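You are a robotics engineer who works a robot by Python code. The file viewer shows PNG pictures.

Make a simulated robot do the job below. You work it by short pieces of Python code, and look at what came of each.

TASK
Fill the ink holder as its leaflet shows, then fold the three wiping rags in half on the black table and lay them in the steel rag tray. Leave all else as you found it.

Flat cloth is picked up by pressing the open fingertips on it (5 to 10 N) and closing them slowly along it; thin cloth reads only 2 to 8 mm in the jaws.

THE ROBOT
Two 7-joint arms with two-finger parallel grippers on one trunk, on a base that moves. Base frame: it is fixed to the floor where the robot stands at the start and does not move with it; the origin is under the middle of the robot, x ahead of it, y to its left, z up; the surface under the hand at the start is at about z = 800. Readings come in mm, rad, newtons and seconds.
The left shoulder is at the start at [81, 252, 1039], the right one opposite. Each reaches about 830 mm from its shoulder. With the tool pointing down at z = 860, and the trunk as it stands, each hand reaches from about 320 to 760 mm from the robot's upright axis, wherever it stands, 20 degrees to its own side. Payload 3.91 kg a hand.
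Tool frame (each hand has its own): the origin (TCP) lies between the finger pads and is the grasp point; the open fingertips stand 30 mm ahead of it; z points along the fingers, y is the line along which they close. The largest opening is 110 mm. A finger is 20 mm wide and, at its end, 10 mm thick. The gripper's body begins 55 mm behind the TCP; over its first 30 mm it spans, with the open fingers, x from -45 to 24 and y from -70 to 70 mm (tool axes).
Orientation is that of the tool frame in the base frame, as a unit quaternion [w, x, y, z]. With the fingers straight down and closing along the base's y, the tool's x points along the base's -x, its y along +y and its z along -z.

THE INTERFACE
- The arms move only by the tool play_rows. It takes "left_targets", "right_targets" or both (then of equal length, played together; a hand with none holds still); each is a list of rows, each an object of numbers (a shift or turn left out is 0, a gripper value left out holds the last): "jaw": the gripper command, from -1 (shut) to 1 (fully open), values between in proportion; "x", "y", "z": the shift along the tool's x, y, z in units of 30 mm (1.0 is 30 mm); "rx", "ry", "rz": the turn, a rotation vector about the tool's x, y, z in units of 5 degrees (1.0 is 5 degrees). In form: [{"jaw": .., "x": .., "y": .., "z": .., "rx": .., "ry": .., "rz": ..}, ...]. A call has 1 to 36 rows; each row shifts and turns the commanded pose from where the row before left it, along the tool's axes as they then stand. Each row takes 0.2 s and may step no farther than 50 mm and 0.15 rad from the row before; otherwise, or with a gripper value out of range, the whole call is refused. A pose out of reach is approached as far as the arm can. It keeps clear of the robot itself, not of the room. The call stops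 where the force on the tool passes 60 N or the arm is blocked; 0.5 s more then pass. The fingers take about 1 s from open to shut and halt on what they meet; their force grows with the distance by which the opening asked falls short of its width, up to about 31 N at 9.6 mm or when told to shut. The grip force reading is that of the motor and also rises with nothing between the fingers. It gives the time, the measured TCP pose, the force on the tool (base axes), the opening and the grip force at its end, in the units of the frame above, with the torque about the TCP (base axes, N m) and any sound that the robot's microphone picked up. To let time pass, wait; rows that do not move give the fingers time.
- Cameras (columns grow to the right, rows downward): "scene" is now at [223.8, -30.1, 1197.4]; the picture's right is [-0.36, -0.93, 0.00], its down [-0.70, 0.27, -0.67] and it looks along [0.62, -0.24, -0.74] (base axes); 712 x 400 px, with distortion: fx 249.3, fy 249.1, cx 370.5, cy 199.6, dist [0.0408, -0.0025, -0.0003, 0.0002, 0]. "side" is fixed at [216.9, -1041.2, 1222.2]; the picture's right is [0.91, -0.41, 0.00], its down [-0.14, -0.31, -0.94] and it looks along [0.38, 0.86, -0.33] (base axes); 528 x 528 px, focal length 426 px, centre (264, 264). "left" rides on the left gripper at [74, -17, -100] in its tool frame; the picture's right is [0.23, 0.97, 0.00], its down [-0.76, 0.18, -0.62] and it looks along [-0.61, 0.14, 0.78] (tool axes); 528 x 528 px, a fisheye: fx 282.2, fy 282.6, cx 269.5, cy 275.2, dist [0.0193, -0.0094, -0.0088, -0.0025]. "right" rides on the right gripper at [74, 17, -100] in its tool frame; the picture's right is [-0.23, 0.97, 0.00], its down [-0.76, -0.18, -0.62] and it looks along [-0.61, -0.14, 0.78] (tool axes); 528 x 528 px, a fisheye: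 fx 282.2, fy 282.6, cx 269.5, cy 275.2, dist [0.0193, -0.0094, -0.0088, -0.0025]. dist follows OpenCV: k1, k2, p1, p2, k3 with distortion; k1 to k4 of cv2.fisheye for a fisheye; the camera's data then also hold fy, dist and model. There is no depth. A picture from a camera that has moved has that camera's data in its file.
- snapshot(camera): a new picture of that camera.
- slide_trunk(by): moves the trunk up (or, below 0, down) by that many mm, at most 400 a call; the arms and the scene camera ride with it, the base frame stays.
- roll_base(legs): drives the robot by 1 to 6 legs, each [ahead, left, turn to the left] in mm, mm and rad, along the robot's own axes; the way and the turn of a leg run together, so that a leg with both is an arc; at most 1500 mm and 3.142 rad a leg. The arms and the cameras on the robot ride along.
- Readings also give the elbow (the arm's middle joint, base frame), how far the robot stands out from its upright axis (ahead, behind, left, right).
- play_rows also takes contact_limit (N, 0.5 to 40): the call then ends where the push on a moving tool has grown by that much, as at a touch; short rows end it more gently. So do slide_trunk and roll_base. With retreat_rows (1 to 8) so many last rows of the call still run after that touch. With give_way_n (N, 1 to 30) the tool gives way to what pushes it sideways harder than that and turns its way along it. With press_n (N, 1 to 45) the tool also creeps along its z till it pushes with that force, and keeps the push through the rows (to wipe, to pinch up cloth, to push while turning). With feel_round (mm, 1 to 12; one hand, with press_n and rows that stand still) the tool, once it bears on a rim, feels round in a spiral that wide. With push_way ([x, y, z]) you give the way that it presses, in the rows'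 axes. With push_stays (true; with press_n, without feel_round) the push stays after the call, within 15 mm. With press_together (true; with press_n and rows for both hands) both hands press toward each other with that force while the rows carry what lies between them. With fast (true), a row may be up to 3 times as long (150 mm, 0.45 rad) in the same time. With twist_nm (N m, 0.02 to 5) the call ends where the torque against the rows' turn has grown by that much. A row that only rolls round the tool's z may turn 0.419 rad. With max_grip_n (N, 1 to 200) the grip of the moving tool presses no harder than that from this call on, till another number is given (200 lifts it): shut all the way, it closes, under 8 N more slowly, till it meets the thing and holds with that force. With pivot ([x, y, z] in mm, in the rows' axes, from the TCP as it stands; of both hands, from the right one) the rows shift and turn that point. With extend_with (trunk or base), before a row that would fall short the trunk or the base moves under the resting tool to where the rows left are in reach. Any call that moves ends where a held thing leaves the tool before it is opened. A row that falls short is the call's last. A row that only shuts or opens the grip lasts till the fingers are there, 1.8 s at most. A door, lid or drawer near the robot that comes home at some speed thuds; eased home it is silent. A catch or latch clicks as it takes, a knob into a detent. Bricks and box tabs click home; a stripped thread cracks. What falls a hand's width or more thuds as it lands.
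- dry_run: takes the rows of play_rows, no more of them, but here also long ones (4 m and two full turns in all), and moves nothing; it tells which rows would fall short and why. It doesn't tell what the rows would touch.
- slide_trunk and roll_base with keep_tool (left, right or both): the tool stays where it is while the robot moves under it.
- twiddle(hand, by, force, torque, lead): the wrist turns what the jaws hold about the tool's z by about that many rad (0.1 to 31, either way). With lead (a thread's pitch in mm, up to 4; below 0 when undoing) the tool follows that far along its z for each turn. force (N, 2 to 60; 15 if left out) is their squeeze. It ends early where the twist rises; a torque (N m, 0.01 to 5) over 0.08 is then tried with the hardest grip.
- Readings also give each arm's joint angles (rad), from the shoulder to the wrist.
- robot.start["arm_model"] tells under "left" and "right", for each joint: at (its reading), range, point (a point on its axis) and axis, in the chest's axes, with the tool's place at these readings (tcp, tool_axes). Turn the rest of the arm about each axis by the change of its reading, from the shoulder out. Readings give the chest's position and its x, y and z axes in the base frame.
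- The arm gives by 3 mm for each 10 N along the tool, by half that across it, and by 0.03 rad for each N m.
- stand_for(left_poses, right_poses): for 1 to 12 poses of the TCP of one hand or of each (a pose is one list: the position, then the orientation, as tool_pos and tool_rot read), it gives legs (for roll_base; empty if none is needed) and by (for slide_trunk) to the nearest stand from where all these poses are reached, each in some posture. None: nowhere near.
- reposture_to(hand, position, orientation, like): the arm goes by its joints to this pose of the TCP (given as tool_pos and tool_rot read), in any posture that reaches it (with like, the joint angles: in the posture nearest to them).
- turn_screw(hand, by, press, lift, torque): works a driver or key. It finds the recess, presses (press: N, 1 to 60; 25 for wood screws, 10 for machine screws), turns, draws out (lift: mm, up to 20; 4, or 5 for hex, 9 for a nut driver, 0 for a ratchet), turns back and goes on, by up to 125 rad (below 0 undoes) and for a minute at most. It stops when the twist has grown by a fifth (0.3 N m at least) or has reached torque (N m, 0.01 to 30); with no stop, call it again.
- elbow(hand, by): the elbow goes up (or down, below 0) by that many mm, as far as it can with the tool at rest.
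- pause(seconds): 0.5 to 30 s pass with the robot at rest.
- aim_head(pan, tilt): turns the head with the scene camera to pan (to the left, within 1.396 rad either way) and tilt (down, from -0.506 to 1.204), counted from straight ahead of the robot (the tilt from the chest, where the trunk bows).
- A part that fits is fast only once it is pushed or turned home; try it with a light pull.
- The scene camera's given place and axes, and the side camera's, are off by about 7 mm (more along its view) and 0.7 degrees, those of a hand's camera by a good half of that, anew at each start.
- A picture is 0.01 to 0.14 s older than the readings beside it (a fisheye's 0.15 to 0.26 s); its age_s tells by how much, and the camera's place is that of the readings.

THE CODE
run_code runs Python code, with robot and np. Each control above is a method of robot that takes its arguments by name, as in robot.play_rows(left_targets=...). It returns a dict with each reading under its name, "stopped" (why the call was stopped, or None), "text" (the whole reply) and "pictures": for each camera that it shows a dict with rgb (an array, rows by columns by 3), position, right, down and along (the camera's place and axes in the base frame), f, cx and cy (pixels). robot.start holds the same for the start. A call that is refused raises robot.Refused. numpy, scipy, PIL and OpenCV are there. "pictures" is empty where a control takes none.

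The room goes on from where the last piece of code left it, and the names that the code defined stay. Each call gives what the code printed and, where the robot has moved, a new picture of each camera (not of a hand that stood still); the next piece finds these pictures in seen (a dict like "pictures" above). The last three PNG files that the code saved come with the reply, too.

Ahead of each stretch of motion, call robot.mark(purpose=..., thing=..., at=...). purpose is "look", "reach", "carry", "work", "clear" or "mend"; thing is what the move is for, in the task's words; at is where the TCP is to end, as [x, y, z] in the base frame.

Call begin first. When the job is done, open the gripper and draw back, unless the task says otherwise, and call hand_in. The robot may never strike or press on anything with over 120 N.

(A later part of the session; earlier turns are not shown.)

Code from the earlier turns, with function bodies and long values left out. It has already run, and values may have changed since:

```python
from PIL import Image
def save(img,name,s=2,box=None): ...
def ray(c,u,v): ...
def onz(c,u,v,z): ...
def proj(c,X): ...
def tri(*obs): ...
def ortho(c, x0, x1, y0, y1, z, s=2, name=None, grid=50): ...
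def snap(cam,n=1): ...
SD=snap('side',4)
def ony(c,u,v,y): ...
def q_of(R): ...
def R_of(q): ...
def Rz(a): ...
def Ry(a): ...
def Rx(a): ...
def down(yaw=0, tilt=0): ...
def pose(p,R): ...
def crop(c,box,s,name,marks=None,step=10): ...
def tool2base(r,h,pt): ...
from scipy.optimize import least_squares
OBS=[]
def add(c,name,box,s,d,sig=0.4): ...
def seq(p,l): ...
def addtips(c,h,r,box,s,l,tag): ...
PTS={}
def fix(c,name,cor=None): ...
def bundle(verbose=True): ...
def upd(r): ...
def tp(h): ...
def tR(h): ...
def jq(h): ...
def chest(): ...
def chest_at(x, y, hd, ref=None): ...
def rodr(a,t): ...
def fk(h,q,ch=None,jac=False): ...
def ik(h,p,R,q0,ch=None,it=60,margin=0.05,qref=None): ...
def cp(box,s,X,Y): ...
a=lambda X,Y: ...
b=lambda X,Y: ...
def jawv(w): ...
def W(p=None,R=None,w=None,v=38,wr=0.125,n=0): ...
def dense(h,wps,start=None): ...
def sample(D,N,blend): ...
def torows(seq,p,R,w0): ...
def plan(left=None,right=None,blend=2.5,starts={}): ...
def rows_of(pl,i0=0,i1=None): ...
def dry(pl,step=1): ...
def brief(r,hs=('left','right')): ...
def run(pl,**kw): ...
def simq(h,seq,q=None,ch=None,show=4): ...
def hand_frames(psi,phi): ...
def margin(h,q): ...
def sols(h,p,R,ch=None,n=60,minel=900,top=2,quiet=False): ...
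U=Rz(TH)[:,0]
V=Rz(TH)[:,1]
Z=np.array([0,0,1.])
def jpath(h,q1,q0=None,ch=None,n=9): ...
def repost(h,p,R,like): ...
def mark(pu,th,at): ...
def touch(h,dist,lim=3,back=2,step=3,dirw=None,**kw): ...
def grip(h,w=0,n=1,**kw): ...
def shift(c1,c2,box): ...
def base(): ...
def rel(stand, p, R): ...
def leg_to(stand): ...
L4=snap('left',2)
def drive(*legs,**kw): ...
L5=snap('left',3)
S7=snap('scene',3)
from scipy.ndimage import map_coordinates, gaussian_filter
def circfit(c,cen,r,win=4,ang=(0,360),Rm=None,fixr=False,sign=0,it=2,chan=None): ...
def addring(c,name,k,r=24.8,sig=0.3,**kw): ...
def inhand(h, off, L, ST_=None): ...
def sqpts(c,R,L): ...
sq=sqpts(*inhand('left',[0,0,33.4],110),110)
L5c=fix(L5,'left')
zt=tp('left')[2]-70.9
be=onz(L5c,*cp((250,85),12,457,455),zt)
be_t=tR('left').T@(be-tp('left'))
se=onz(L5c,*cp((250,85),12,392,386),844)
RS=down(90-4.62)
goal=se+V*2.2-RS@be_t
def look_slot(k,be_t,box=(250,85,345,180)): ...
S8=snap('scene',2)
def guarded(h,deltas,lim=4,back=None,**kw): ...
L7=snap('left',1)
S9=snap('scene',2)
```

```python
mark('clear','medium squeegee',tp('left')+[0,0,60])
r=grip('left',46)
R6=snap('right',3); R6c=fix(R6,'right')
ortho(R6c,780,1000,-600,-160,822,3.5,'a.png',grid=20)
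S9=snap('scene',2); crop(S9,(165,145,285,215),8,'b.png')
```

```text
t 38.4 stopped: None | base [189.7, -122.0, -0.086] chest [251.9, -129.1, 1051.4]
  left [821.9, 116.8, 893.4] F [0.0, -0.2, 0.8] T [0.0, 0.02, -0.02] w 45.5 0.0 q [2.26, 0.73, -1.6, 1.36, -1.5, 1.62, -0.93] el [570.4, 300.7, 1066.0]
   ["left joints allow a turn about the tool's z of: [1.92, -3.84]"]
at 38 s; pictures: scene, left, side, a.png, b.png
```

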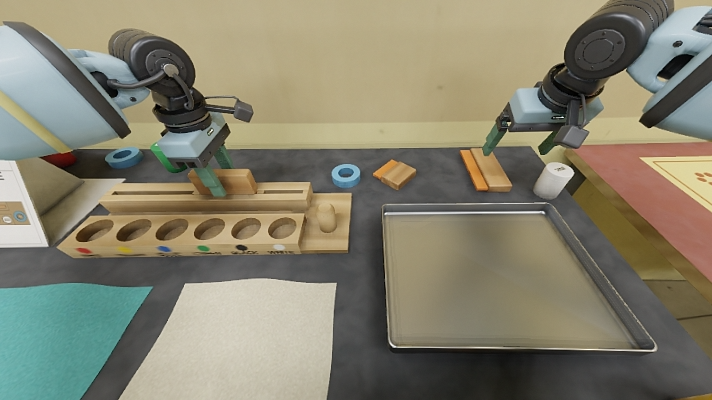

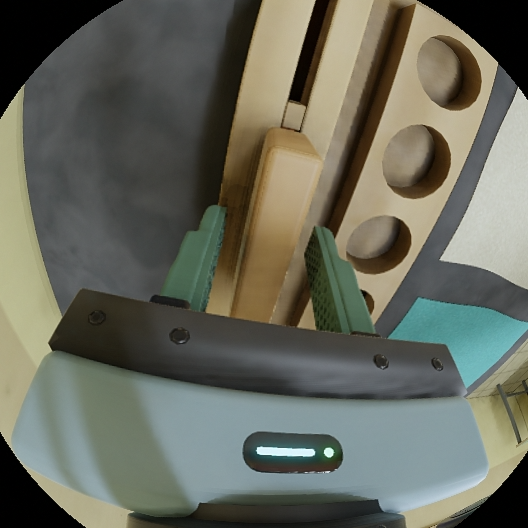

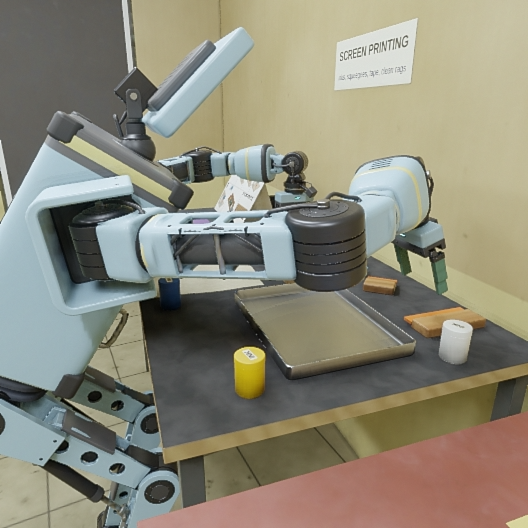

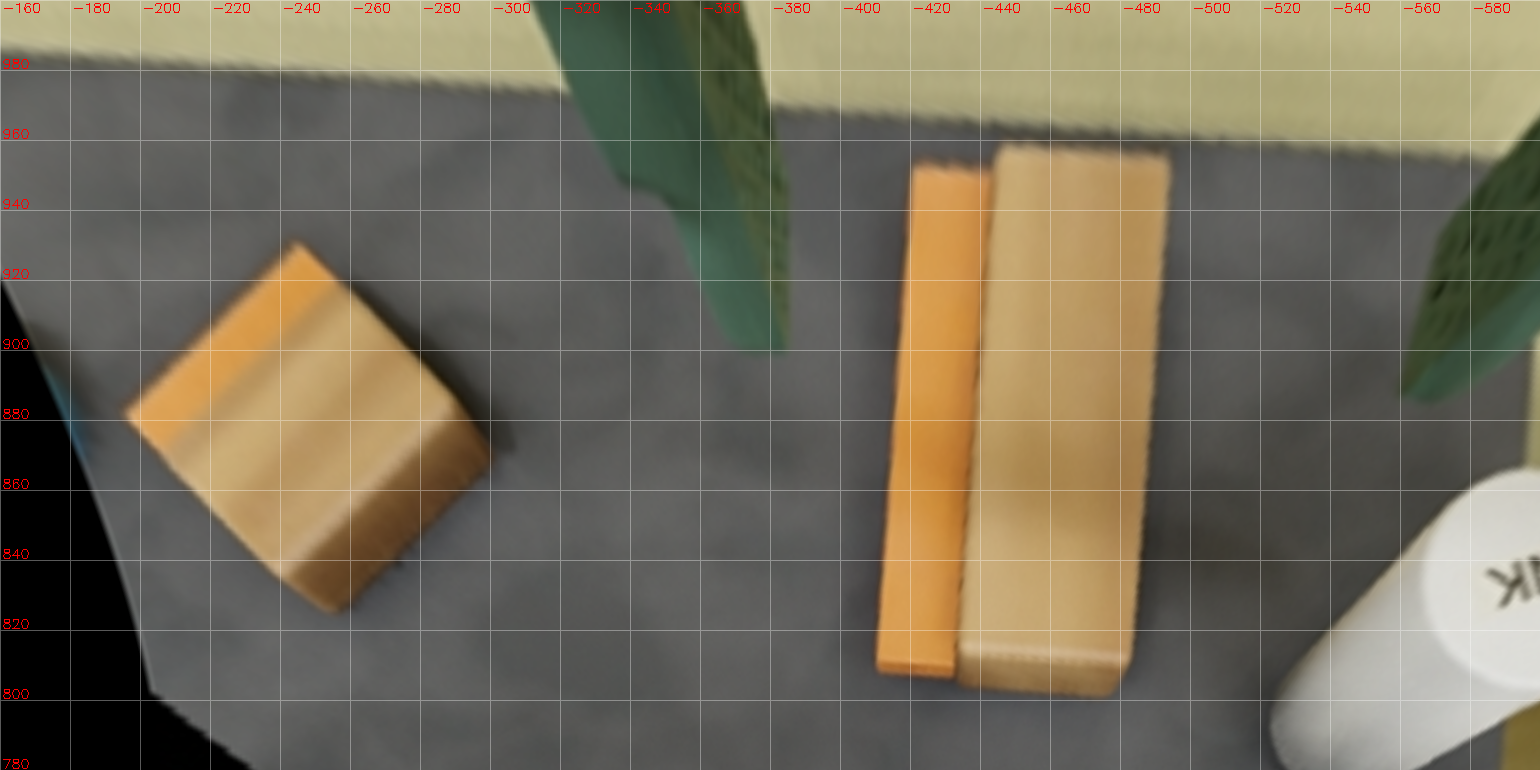

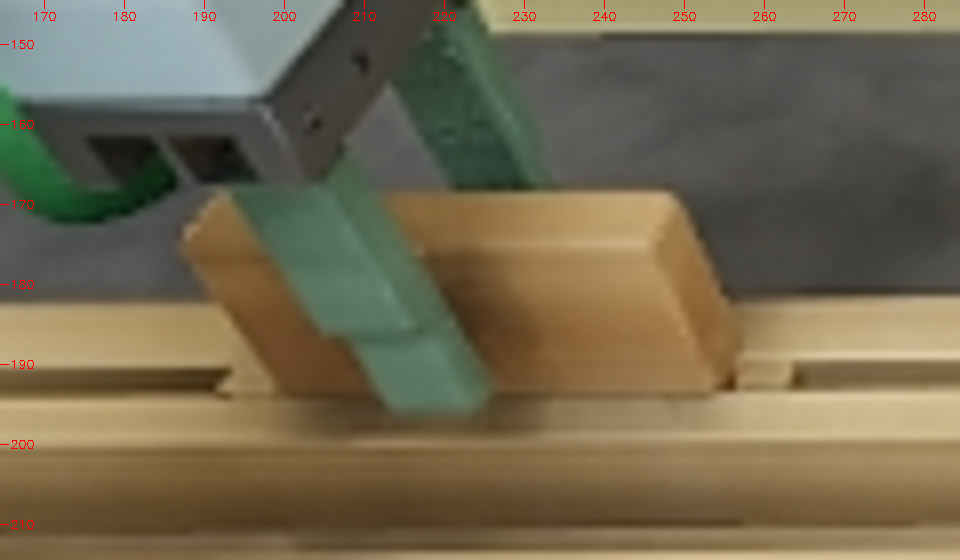

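```python
def inb(p):
    x,y,a=base(); return Rz(a)@np.array(p,float)+[x,y,0]
def handover(Rrel,crel,off=0,psi=65,phi=38,at=(510,-10,1000)):
    # Rrel, crel: squeegee frame in the right tool frame; returns right pose, left pose
    RA,RB=hand_frames(psi+base()[2],phi); c=inb(at); Rt=RA@Rrel.T
    return c-Rt@crel,Rt,c+RA@[off,-35.5,0],RB
cL=np.array([887.0,-451.8,811.]); RL=down(-4.4); RLt=down(-4.4,20)
gL=cL+RL@[42,0,0]; gL[2]=806.5; pL=gL-RLt[:,2]*30
pA,RAt,pB,RB=handover(RLt.T@RL,RLt.T@(cL-pL))
pl=plan(left=[W(tp('left')+[0,0,60],v=22),W(pB-RB[:,2]*100,RB,50)],right=[W(pL+[-8,0,50],RLt,v=14),W(pL,v=8)])
o=simq('left',pl['left']);o2=simq('right',pl['right']);d=dry(pl)
pl2=plan(right=[W(pL+[-20,0,90],v=30),W(pA,RAt)],starts={'right':(pL,RLt,0)}); simq('right',pl2['right'],o2[-1][0])
tipsL=pB-RB[:,2]*70+np.outer([-30,30],RB[:,1])
for p,R,w in pl2['right'][-8:]:
    pts=np.vstack([sqpts(p+R@(RLt.T@(cL-pL)),R@RLt.T@RL,l) for l in(150,100,50,1)]); print(round(np.linalg.norm(pts[:,None]-tipsL,axis=2).min()),end=' ')
if 'short' not in d['text']:
    mark('reach','large squeegee',pL)
    r=run(pl)
    R7=snap('right',1); crop(R7,(140,120,420,340),4,'a.png',proj(fix(R7,'right'),sqpts(cL,RL,150)))
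```

```text
left maxerr 0.2 min margin 0.15 end q [2.46, 0.42, -1.4, 1.18, -0.8, 1.64, 0.52] elbow [ 597.7  203.1 1140.4]
right maxerr 0.1 min margin 0.56 end q [2.11, 0.7, -1.58, 1.41, 1.31, -1.26, 0.74] elbow [ 502.9 -596.5 1028.3]
dry 16 rows: every row is in reach
right maxerr 0.1 min margin 0.62 end q [2.08, 0.64, -1.2, 1.65, 2.06, -1.09, -1.94] elbow [ 514.  -582.4 1028.6]
60 53 53 63 69 71 71 71 t 42.1 stopped: None | base [189.7, -122.0, -0.086] chest [252.0, -128.5, 1050.6]
  left [739.3, -103.7, 1108.2] F [0.3, -0.2, 0.2] T [-0.04, 0.02, -0.02] w 49.7 0.0 q [2.47, 0.41, -1.4, 1.16, -0.8, 1.66, 0.52] el [596.6, 203.7, 1139.1]
  right [835.4, -446.5, 834.6] F [1.0, -0.9, 0.3] T [0.01, -0.03, -0.02] w 96.0 0.0 q [2.12, 0.7, -1.59, 1.4, 1.31, -1.27, 0.74] el [503.1, -596.6, 1027.9]
   ["left joints allow a turn about the tool's z of: [3.665, -2.967]", "right joints allow a turn about the tool's z of: [2.269, -3.665]"]
  err left [ 0.7 -0.2  1.4] [0.15, 0.41, -0.15]
  err right [ 0.5  1.3 -0.1] [-0.22, 0.07, -0.29]
at 42 s; pictures: scene, right, left, side, a.png
```

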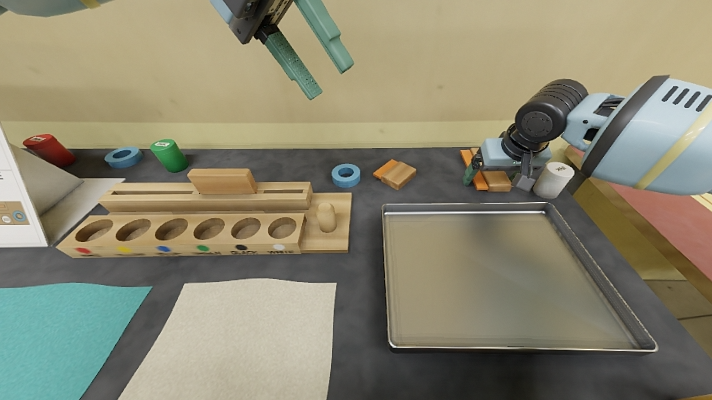

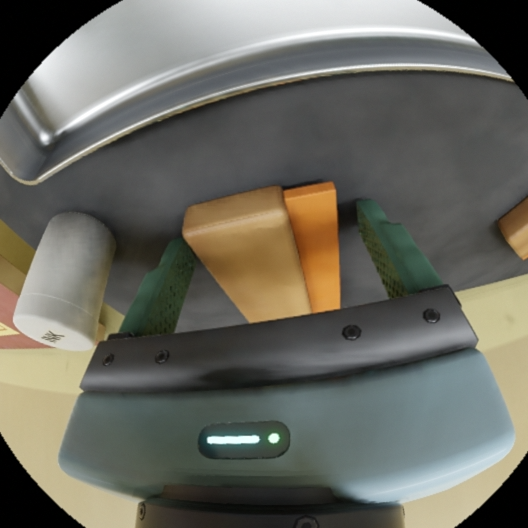

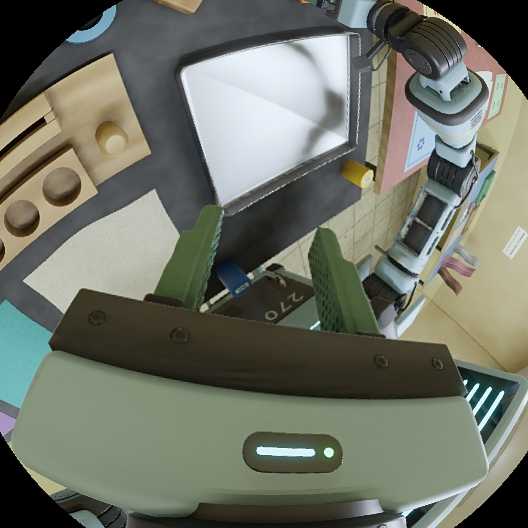

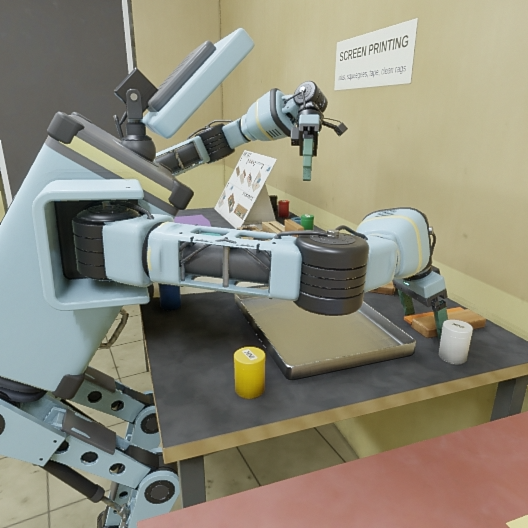

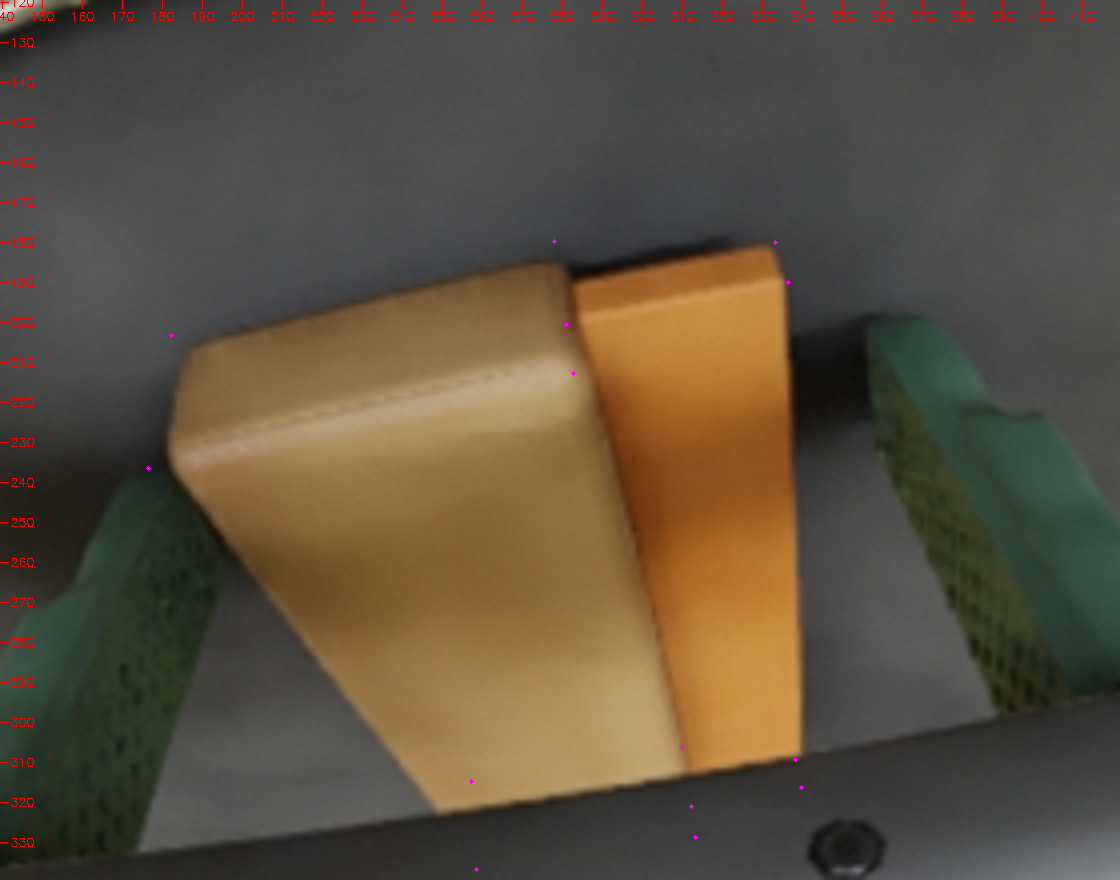

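```python
r=grip('right',0)
R8=snap('right',1)
Rrel=tR('right').T@RL; crel=tR('right').T@(cL-tp('right')); crel[1]=0; Rrel=RLt.T@RL
pA,RAt,pB,RB=handover(Rrel,crel)
mark('carry','large squeegee',pA)
r=run(plan(right=[W(tp('right')+[-20,0,90],v=28),W(pA,RAt)]))
def sq_right(L): return sqpts(tp('right')+tR('right')@crel,tR('right')@Rrel,L)
R9=snap('right',1); L8=snap('left',2); S10=snap('scene',2)
a1=crop(R8,(140,120,420,340),2.5,None); a2=crop(R9,(140,120,420,340),2.5,None); Image.fromarray(np.hstack([a1,a2])).save('a.png')
crop(L8,(160,60,440,340),3.5,'b.png',proj(fix(L8,'left'),sq_right(150)))
crop(S10,(260,50,520,260),4,'c.png',proj(fix(S10,'scene'),sq_right(150)))
```

```text
t 43.1 stopped: None | base [189.7, -122.0, -0.086] chest [251.9, -128.7, 1050.6]
  right [835.3, -447.0, 834.9] F [0.4, 0.8, -0.1] T [-0.03, 0.02, 0.02] w 75.3 30.8 q [2.12, 0.7, -1.58, 1.41, 1.32, -1.26, 0.73] el [500.1, -594.7, 1026.0]
   ["right joints allow a turn about the tool's z of: [2.269, -3.665]"]
t 49.0 stopped: None | base [189.7, -122.0, -0.086] chest [251.7, -128.9, 1050.1]
  right [732.3, -217.7, 1014.1] F [0.2, 0.2, -1.8] T [-0.08, -0.05, 0.01] w 75.3 30.7 q [2.07, 0.64, -1.19, 1.65, 2.04, -1.1, -1.92] el [512.5, -585.6, 1027.1]
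   ["right joints allow a turn about the tool's z of: [5.411, -1.047]"]
  err right [-0.2  0.3 -0.6] [-0.3, -0.03, -0.41]
at 49 s; pictures: scene, right, side, a.png, b.png, c.png
```

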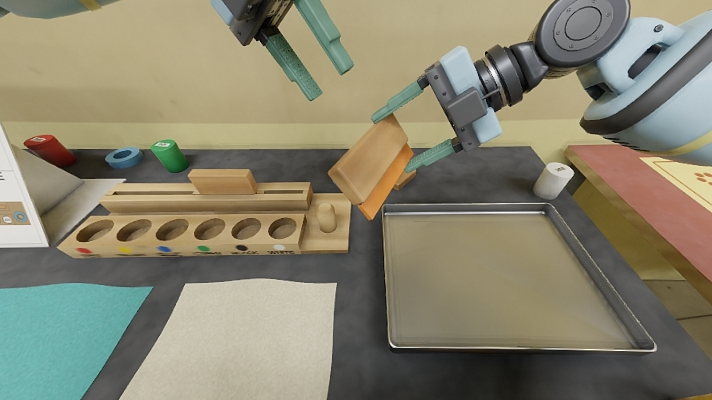

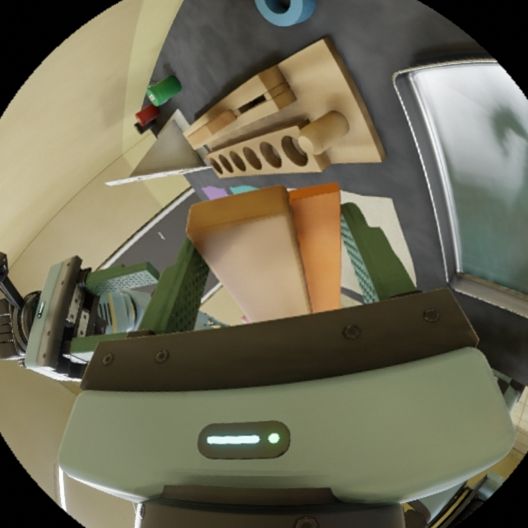

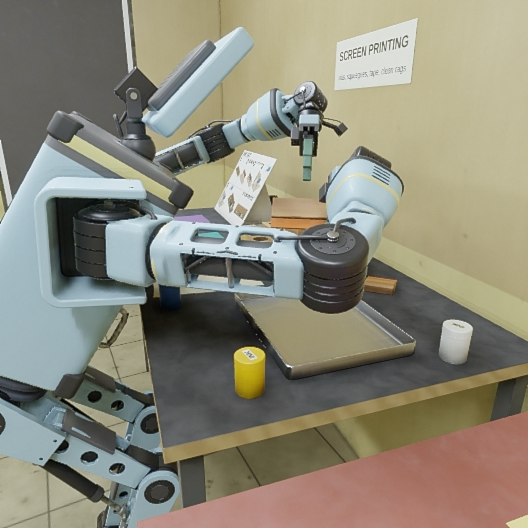

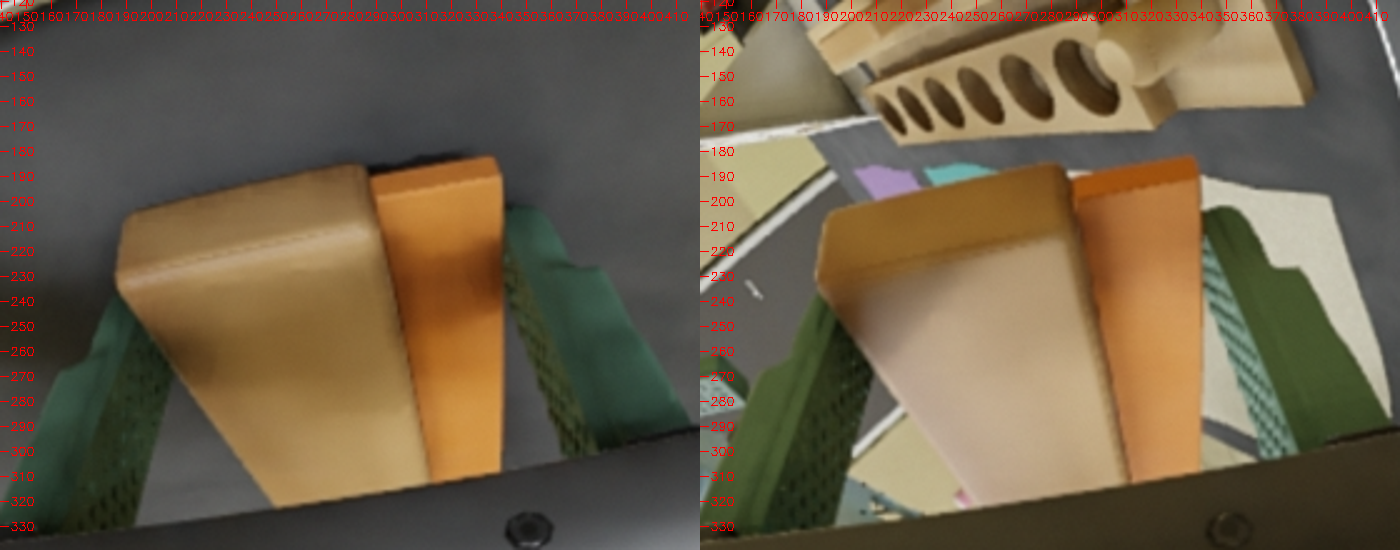

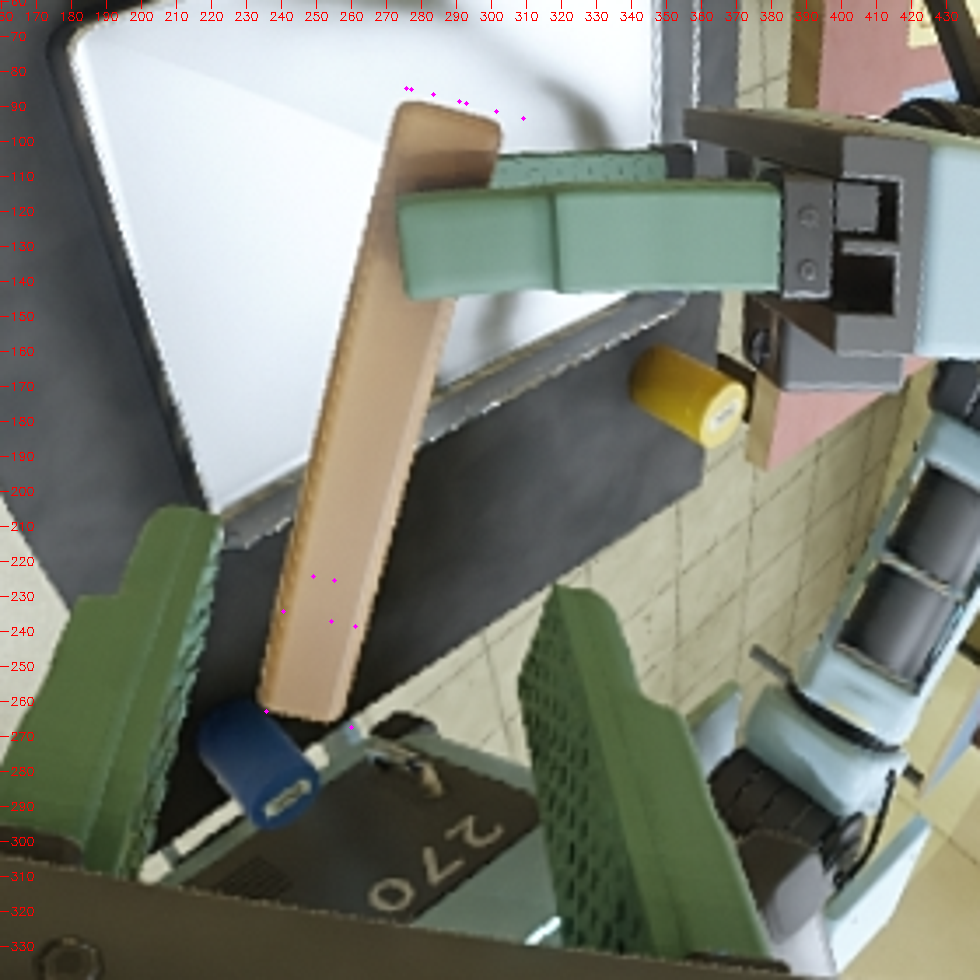

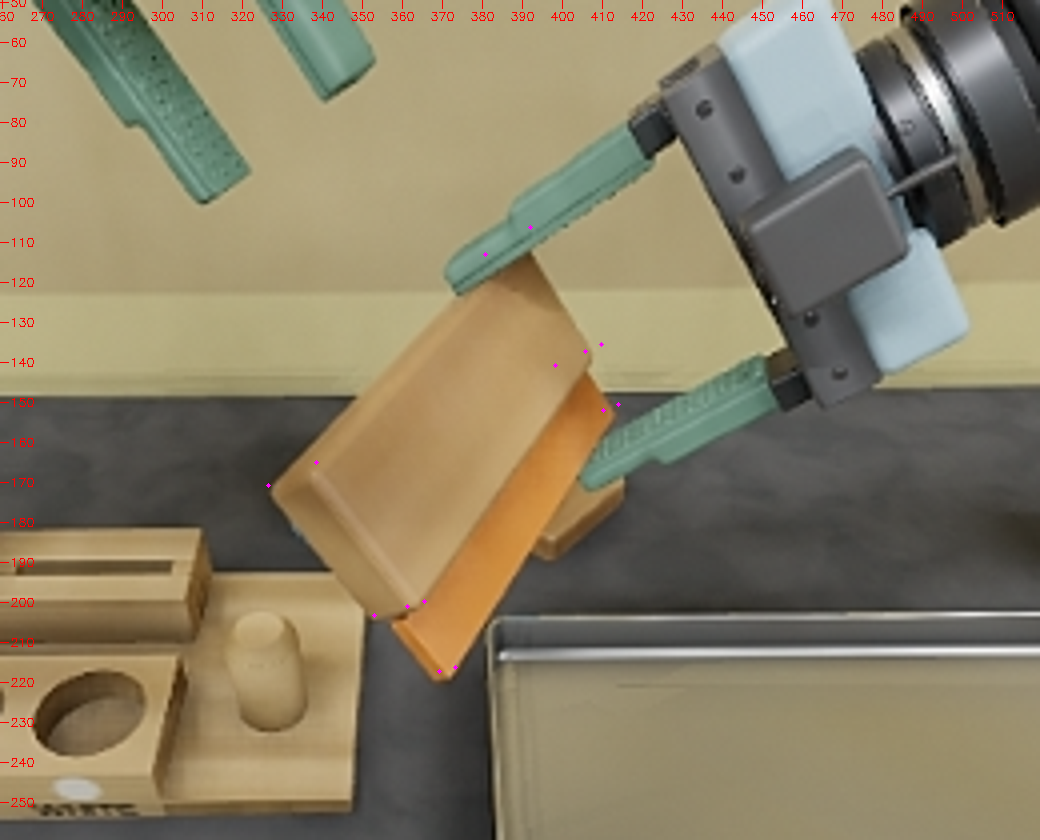

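```python
def take(off):
    RA=tR('right')@Rrel; cS=tp('right')+tR('right')@crel
    RB=np.stack([RA[:,0],np.cross(RA[:,1],RA[:,0]),RA[:,1]],1); pB=cS+RA@[off,-35,0]
    pl=plan(left=[W(pB-RB[:,2]*38,RB,50,v=20),W(pB,RB,46,v=14)]); d=dry(pl)
    if 'short' in d['text']: return None
    r=run(pl); brief(r,['right']); return r
mark('reach','large squeegee',pB)
r=take(10)
print('centre in left frame',tR('left').T@(tp('right')+tR('right')@crel-tp('left')))
```

```text
dry 9 rows: every row is in reach
t 51.1 stopped: None | base [189.7, -122.0, -0.086] chest [251.6, -129.0, 1050.1]
  left [716.7, -163.1, 1025.9] F [1.0, -1.2, 0.7] T [0.02, 0.03, -0.01] w 46.7 0.0 q [2.34, 0.38, -1.44, 1.36, -0.89, 1.43, 0.58] el [608.8, 191.7, 1102.8]
   ["left joints allow a turn about the tool's z of: [3.665, -2.967]"]
  err left [ 0.2 -1.5 -0.7] [0.02, -0.19, 0.26]
t 51.1 stopped: None | base [189.7, -122.0, -0.086] chest [251.6, -129.0, 1050.1]
  right [732.4, -218.2, 1014.0] F [-0.4, -0.1, -1.3] T [-0.08, -0.09, -0.03] w 75.3 30.9 q [2.07, 0.64, -1.19, 1.65, 2.04, -1.09, -1.92] el [512.5, -585.6, 1027.1]
   ["left joints allow a turn about the tool's z of: [3.665, -2.967]"]
centre in left frame [-10.7  -0.3  33.9]
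at 51 s; pictures: scene, left, side
```

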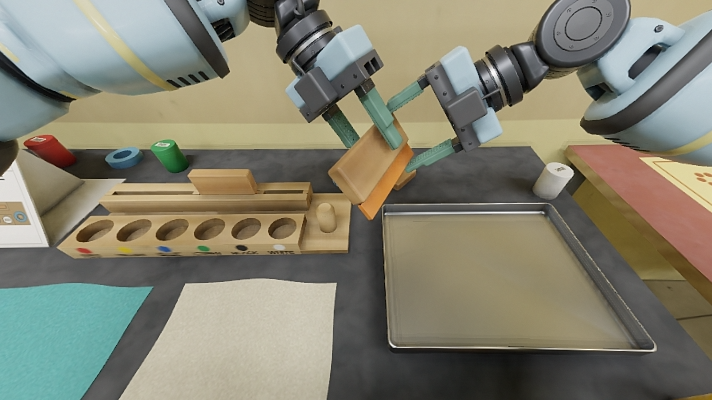

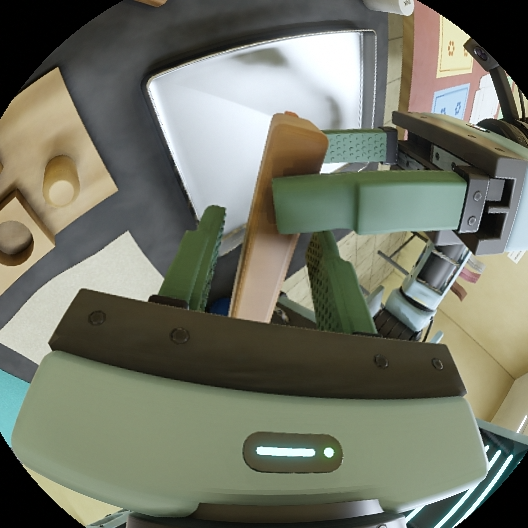

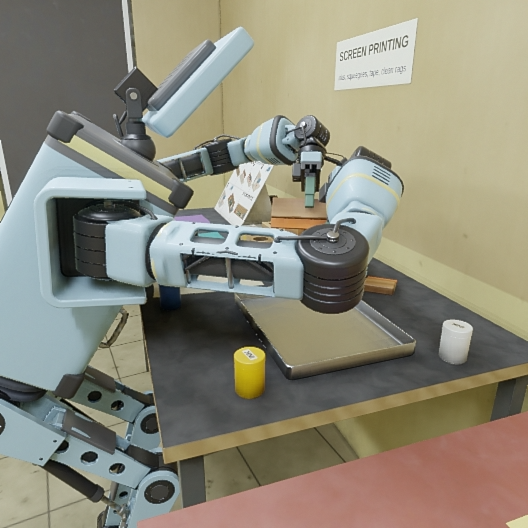

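```python
mark('carry','large squeegee',[832,257,893])
r=grip('left',0); r=grip('right',96)
cLeft=tR('left').T@(tp('right')+tR('right')@crel-tp('left')); print(cLeft)
VV=Rz(-4.62)[:,1]; UU=Rz(-4.62)[:,0]; s3=np.array([817.2,63.2,844.])
be_t=np.array([63.5,-1.3,71.4]); seL=s3+VV*128
goal=seL+VV*2.2-RS@be_t; print(goal)
cS_=np.array([889.,-236.5,811.]); RSm=down(-46); RSt=down(-46,25)
gS=cS_+RSm@[20,0,0]; gS[2]=807.2; pS=gS-RSt[:,2]*30
back=tp('right')-tR('right')[:,2]*70
pl=plan(right=[W(back,v=24),W(pS+[-25,0,95],RSt)],left=[W(n=5),W(goal+[-45,-60,100],RS),W(goal+[-5,0,75],v=25),W(goal+[0,0,7],v=18),W(n=1)])
simq('right',pl['right']);simq('left',pl['left']);d=dry(pl)
for (p,R,w),(p2,R2,w2) in zip(pl['left'],pl['right']): print(int(np.linalg.norm(p-p2)),end=' ')
if 'short' not in d['text']:
    r=run(pl)
    L9=look_slot(seL,be_t,(255,75,350,170)); S11=snap('scene',2); crop(S11,(85,145,225,215),10,'b.png')
    R10=snap('right',2); ortho(fix(R10,'right'),800,980,-330,-70,822,4,'c.png',grid=20)
```

```text
t 51.9 stopped: None | base [189.7, -122.0, -0.086] chest [251.6, -129.0, 1050.1]
  left [715.7, -161.5, 1025.9] F [-0.9, -0.4, 0.7] T [-0.05, 0.07, -0.05] w 21.8 31.6 q [2.34, 0.38, -1.44, 1.36, -0.89, 1.43, 0.59] el [611.2, 191.6, 1100.9]
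   ["left joints allow a turn about the tool's z of: [3.665, -2.967]"]
t 52.5 stopped: None | base [189.7, -122.0, -0.086] chest [251.6, -129.0, 1050.1]
  right [732.7, -217.1, 1014.3] F [0.7, -0.3, -0.5] T [0.02, 0.0, -0.03] w 96.5 0.1 q [2.07, 0.64, -1.19, 1.64, 2.05, -1.1, -1.93] el [516.9, -578.8, 1022.6]
   ["right joints allow a turn about the tool's z of: [5.411, -1.047]"]
[-9.5  0.6 33.4]
[831.5 256.4 915.4]
right maxerr 367.6 min margin 0.05 end q [2.92, -0.05, -2.52, 1.88, 0.92, -0.7, -2.95] elbow [ 505.8 -367.6 1250. ]
left maxerr 0.2 min margin 0.09 end q [2.28, 0.9, -1.54, 1.19, -1.55, 1.71, -1.27] elbow [ 538.3  341.9 1067.7]
dry 29 rows: right hand would fall short: row 14, 15, 16, 17, 18, 19, 20, 21, 22, 23, 24, 25, 26, 27, 28 (row 14: joint 6, 7 at its end (1 is at the shoulder); short by 8.0 mm and 0.122 rad; the last pose is in reach with the trunk moved by -150.0 mm; with extend_with the robot looks for a place from which the rows are in reach)
62 73 91 106 112 112 118 136 163 190 217 245 273 301 329 356 384 412 434 451 466 477 481 479 476 473 471 470 469
at 53 s; pictures: scene, right, left, side
```

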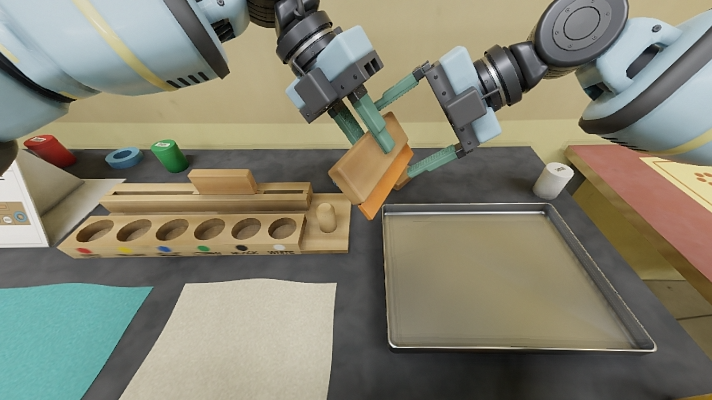

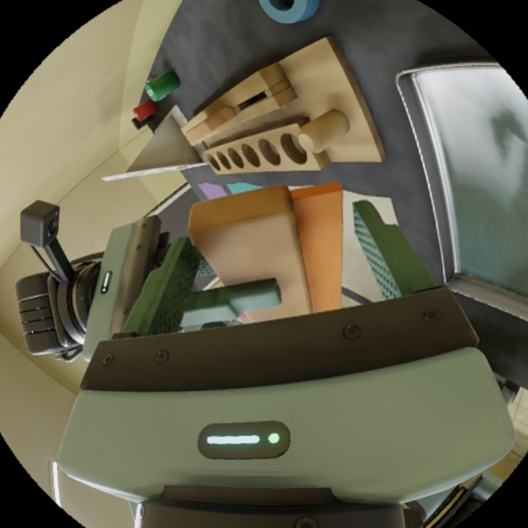

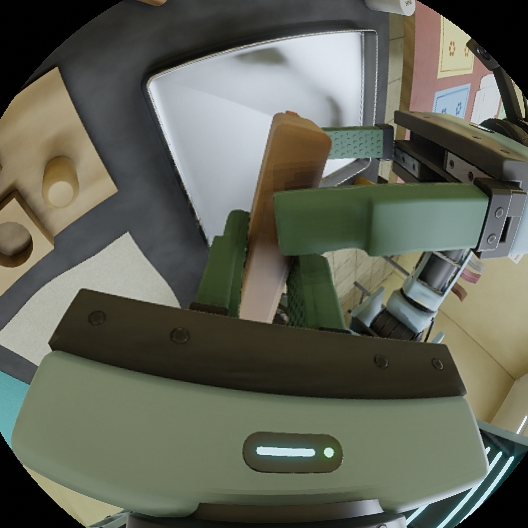

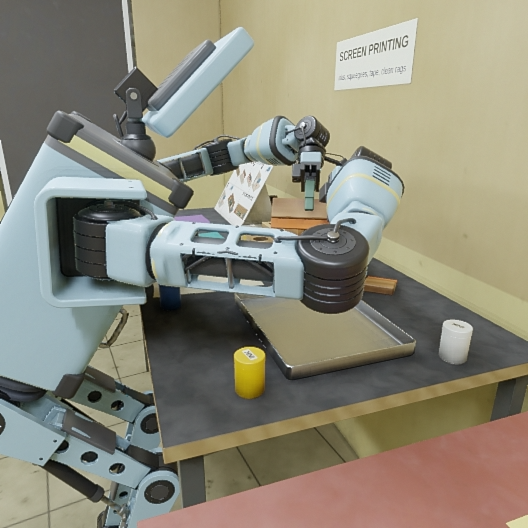

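```python
ph=pS+[-25,0,95]
pl=plan(right=[W(back,v=24),W((back+ph)/2+[0,-30,0],down(50,30),wr=.14),W(ph,RSt,wr=.14)],left=[W(n=5),W(goal+[-45,-60,100],RS),W(goal+[-5,0,75],v=25),W(goal+[0,0,7],v=18),W(n=3)])
simq('right',pl['right']);simq('left',pl['left']);d=dry(pl)
if 'short' not in d['text']:
    r=run(pl)
    L9=look_slot(seL,be_t,(255,75,350,170)); S11=snap('scene',2); crop(S11,(85,145,225,215),10,'b.png')
    R10=snap('right',2); ortho(fix(R10,'right'),800,980,-330,-70,822,4,'c.png',grid=20)
```

```text
right maxerr 0.2 min margin 0.39 end q [2.42, -0.01, -1.85, 1.02, 1.51, -1.54, 1.72] elbow [ 571.5 -377.1 1118.8]
left maxerr 0.3 min margin 0.09 end q [2.28, 0.9, -1.54, 1.19, -1.55, 1.71, -1.27] elbow [ 538.3  341.9 1067.7]
dry 31 rows: every row is in reach
t 59.2 stopped: None | base [189.7, -122.0, -0.086] chest [251.7, -128.9, 1049.8]
  left [832.2, 255.7, 920.3] F [0.6, -0.2, 0.3] T [-0.03, -0.03, 0.02] w 21.7 31.1 q [2.31, 0.9, -1.61, 1.19, -1.5, 1.68, -1.27] el [538.9, 344.4, 1073.9]
  right [840.4, -215.2, 927.4] F [-0.1, -0.3, 0.4] T [0.03, 0.0, 0.02] w 96.5 0.1 q [2.42, -0.0, -1.85, 1.03, 1.51, -1.54, 1.73] el [572.1, -379.9, 1117.6]
   ["left joints allow a turn about the tool's z of: [1.745, -4.189]", "right joints allow a turn about the tool's z of: [1.222, -4.712]"]
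  err left [ 0.7 -0.7 -2.1] [-0.32, 0.01, 0.08]
  err right [-0.9 -2.2 -2. ] [-0.02, 0.26, -0.24]
blade end - slot end  u,v,z 0.9 1.2 5.3
at 59 s; pictures: scene, right, left, side, a.png, b.png, c.png
```

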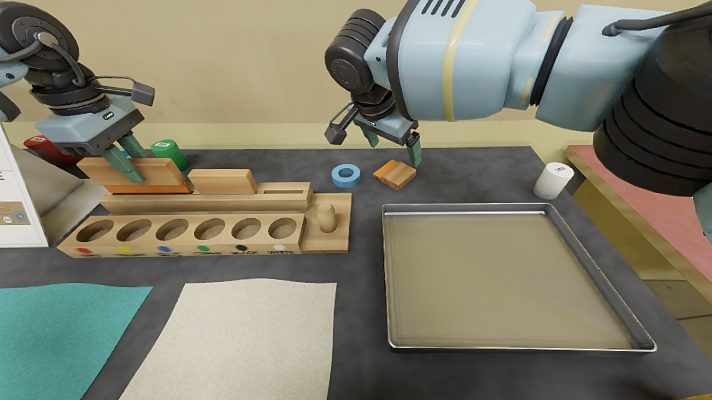

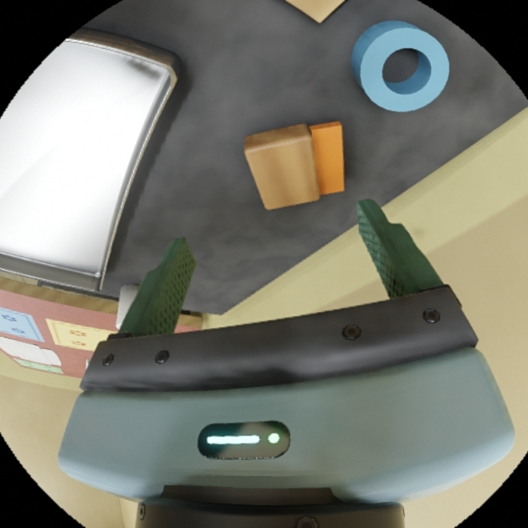

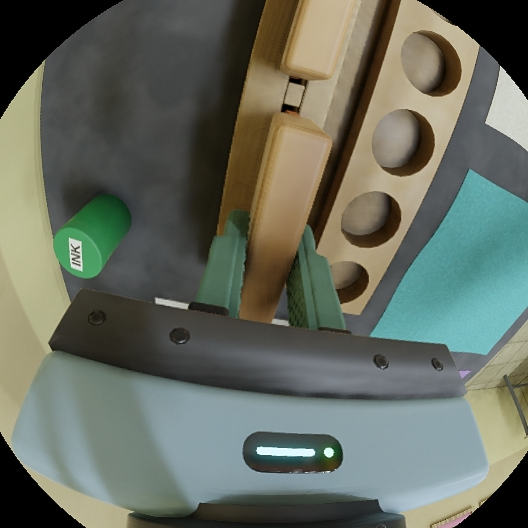

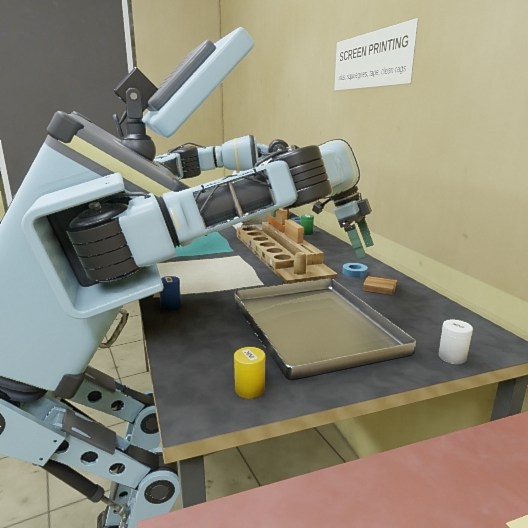

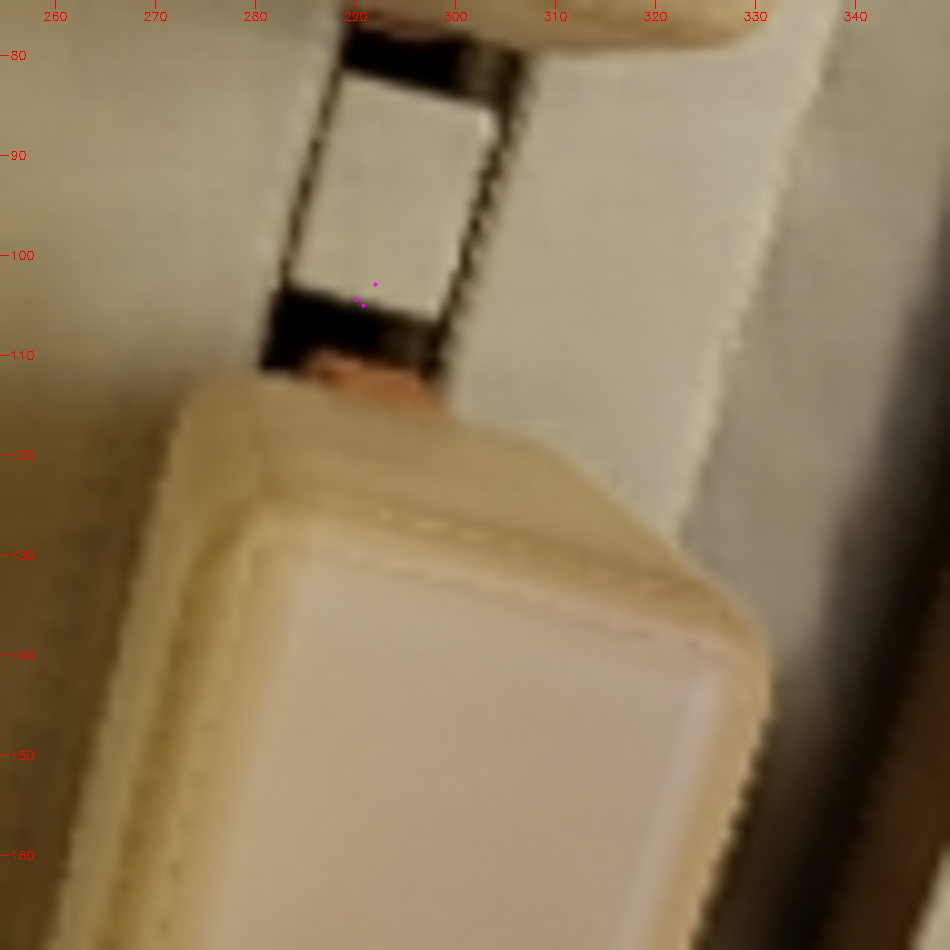

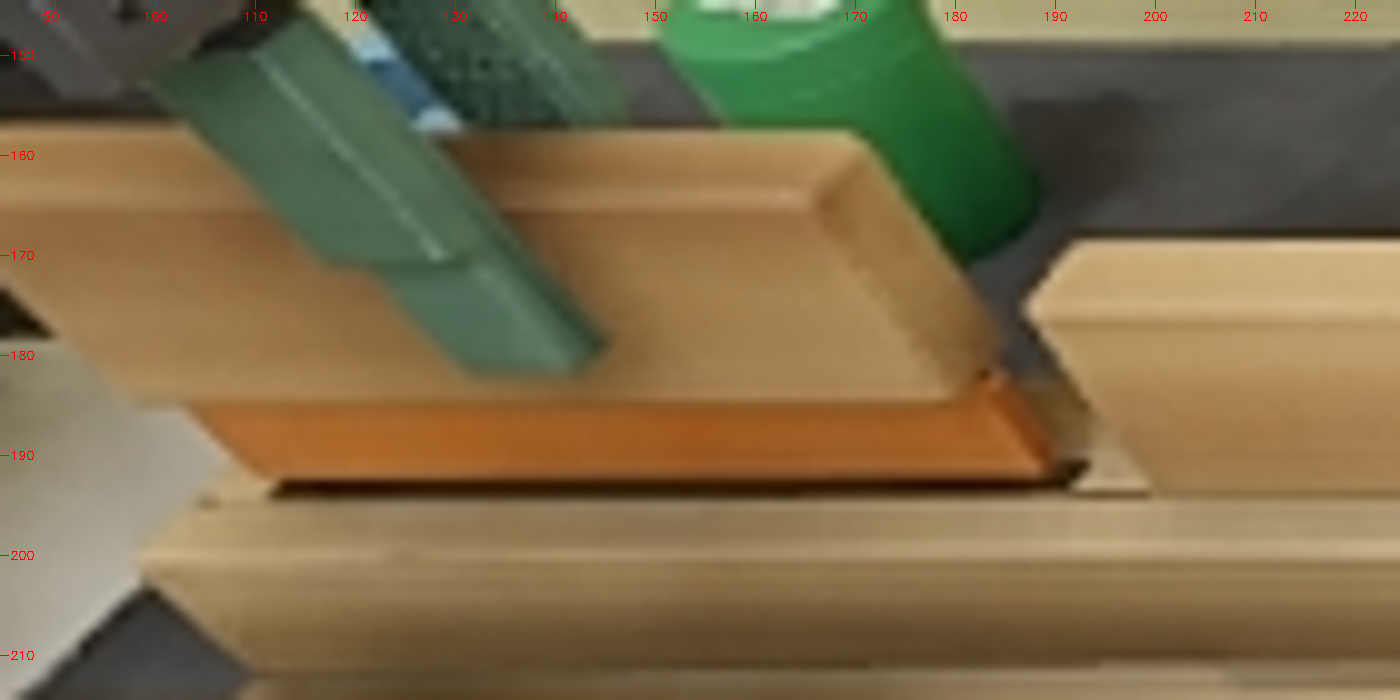

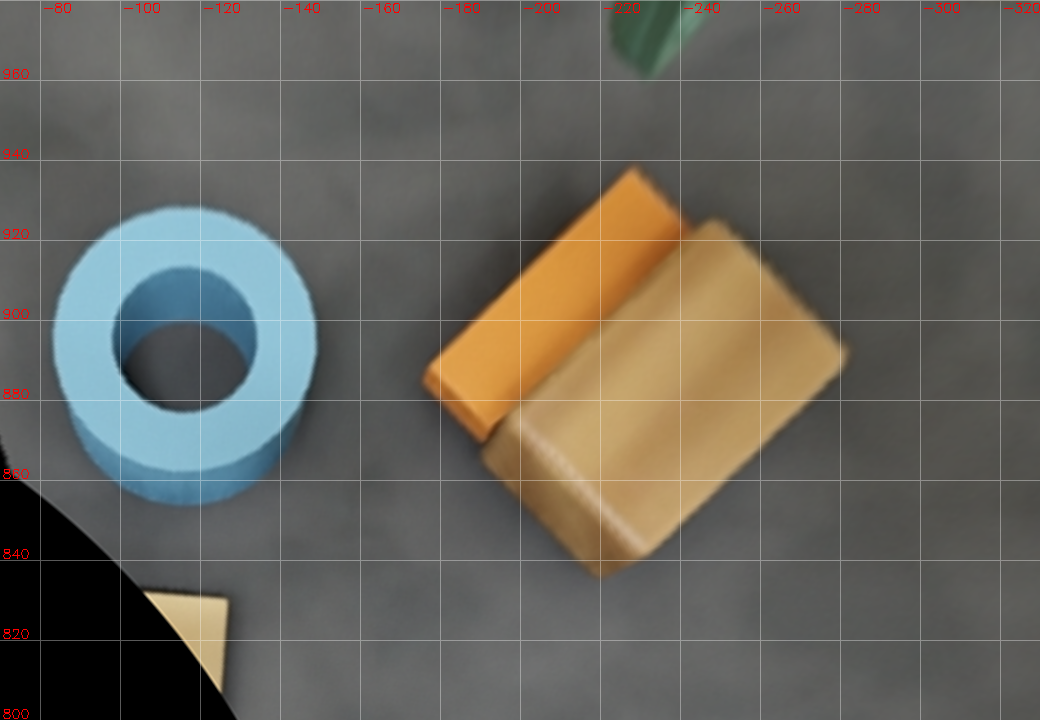

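```python
mark('carry','large squeegee',[832,255,893])
r=guarded('left',[-V*1.5+U*1.3-Z*1.0,-Z*1.5]+[-Z*3]*3+[-Z*4]*4+[-Z*2.5]*3,4)
L7=snap('left',1); crop(L7,(230,60,380,210),5,'a.png')
S9=snap('scene',2); crop(S9,(85,145,265,215),8,'b.png')
```

```text
t 62.0 stopped: stopped in row 12 (left hand): the force on the tool changed by as much as was asked; the commanded pose now lies on the row's line, as far along as the tool got | base [189.7, -122.0, -0.086] chest [251.5, -129.0, 1049.8]
  left [833.4, 254.5, 894.9] F [-0.4, 0.6, 0.8] T [-0.14, -0.01, 0.03] w 21.7 31.7 q [2.26, 0.9, -1.61, 1.2, -1.52, 1.63, -1.26] el [537.3, 343.9, 1060.5]
   ["left joints allow a turn about the tool's z of: [1.745, -4.189]", "stopped in row 12 (left hand): the force on the tool changed by as much as was asked; the commanded pose now lies on the row's line, as far along as the tool got"]
at 62 s; pictures: scene, left, side, a.png, b.png
```

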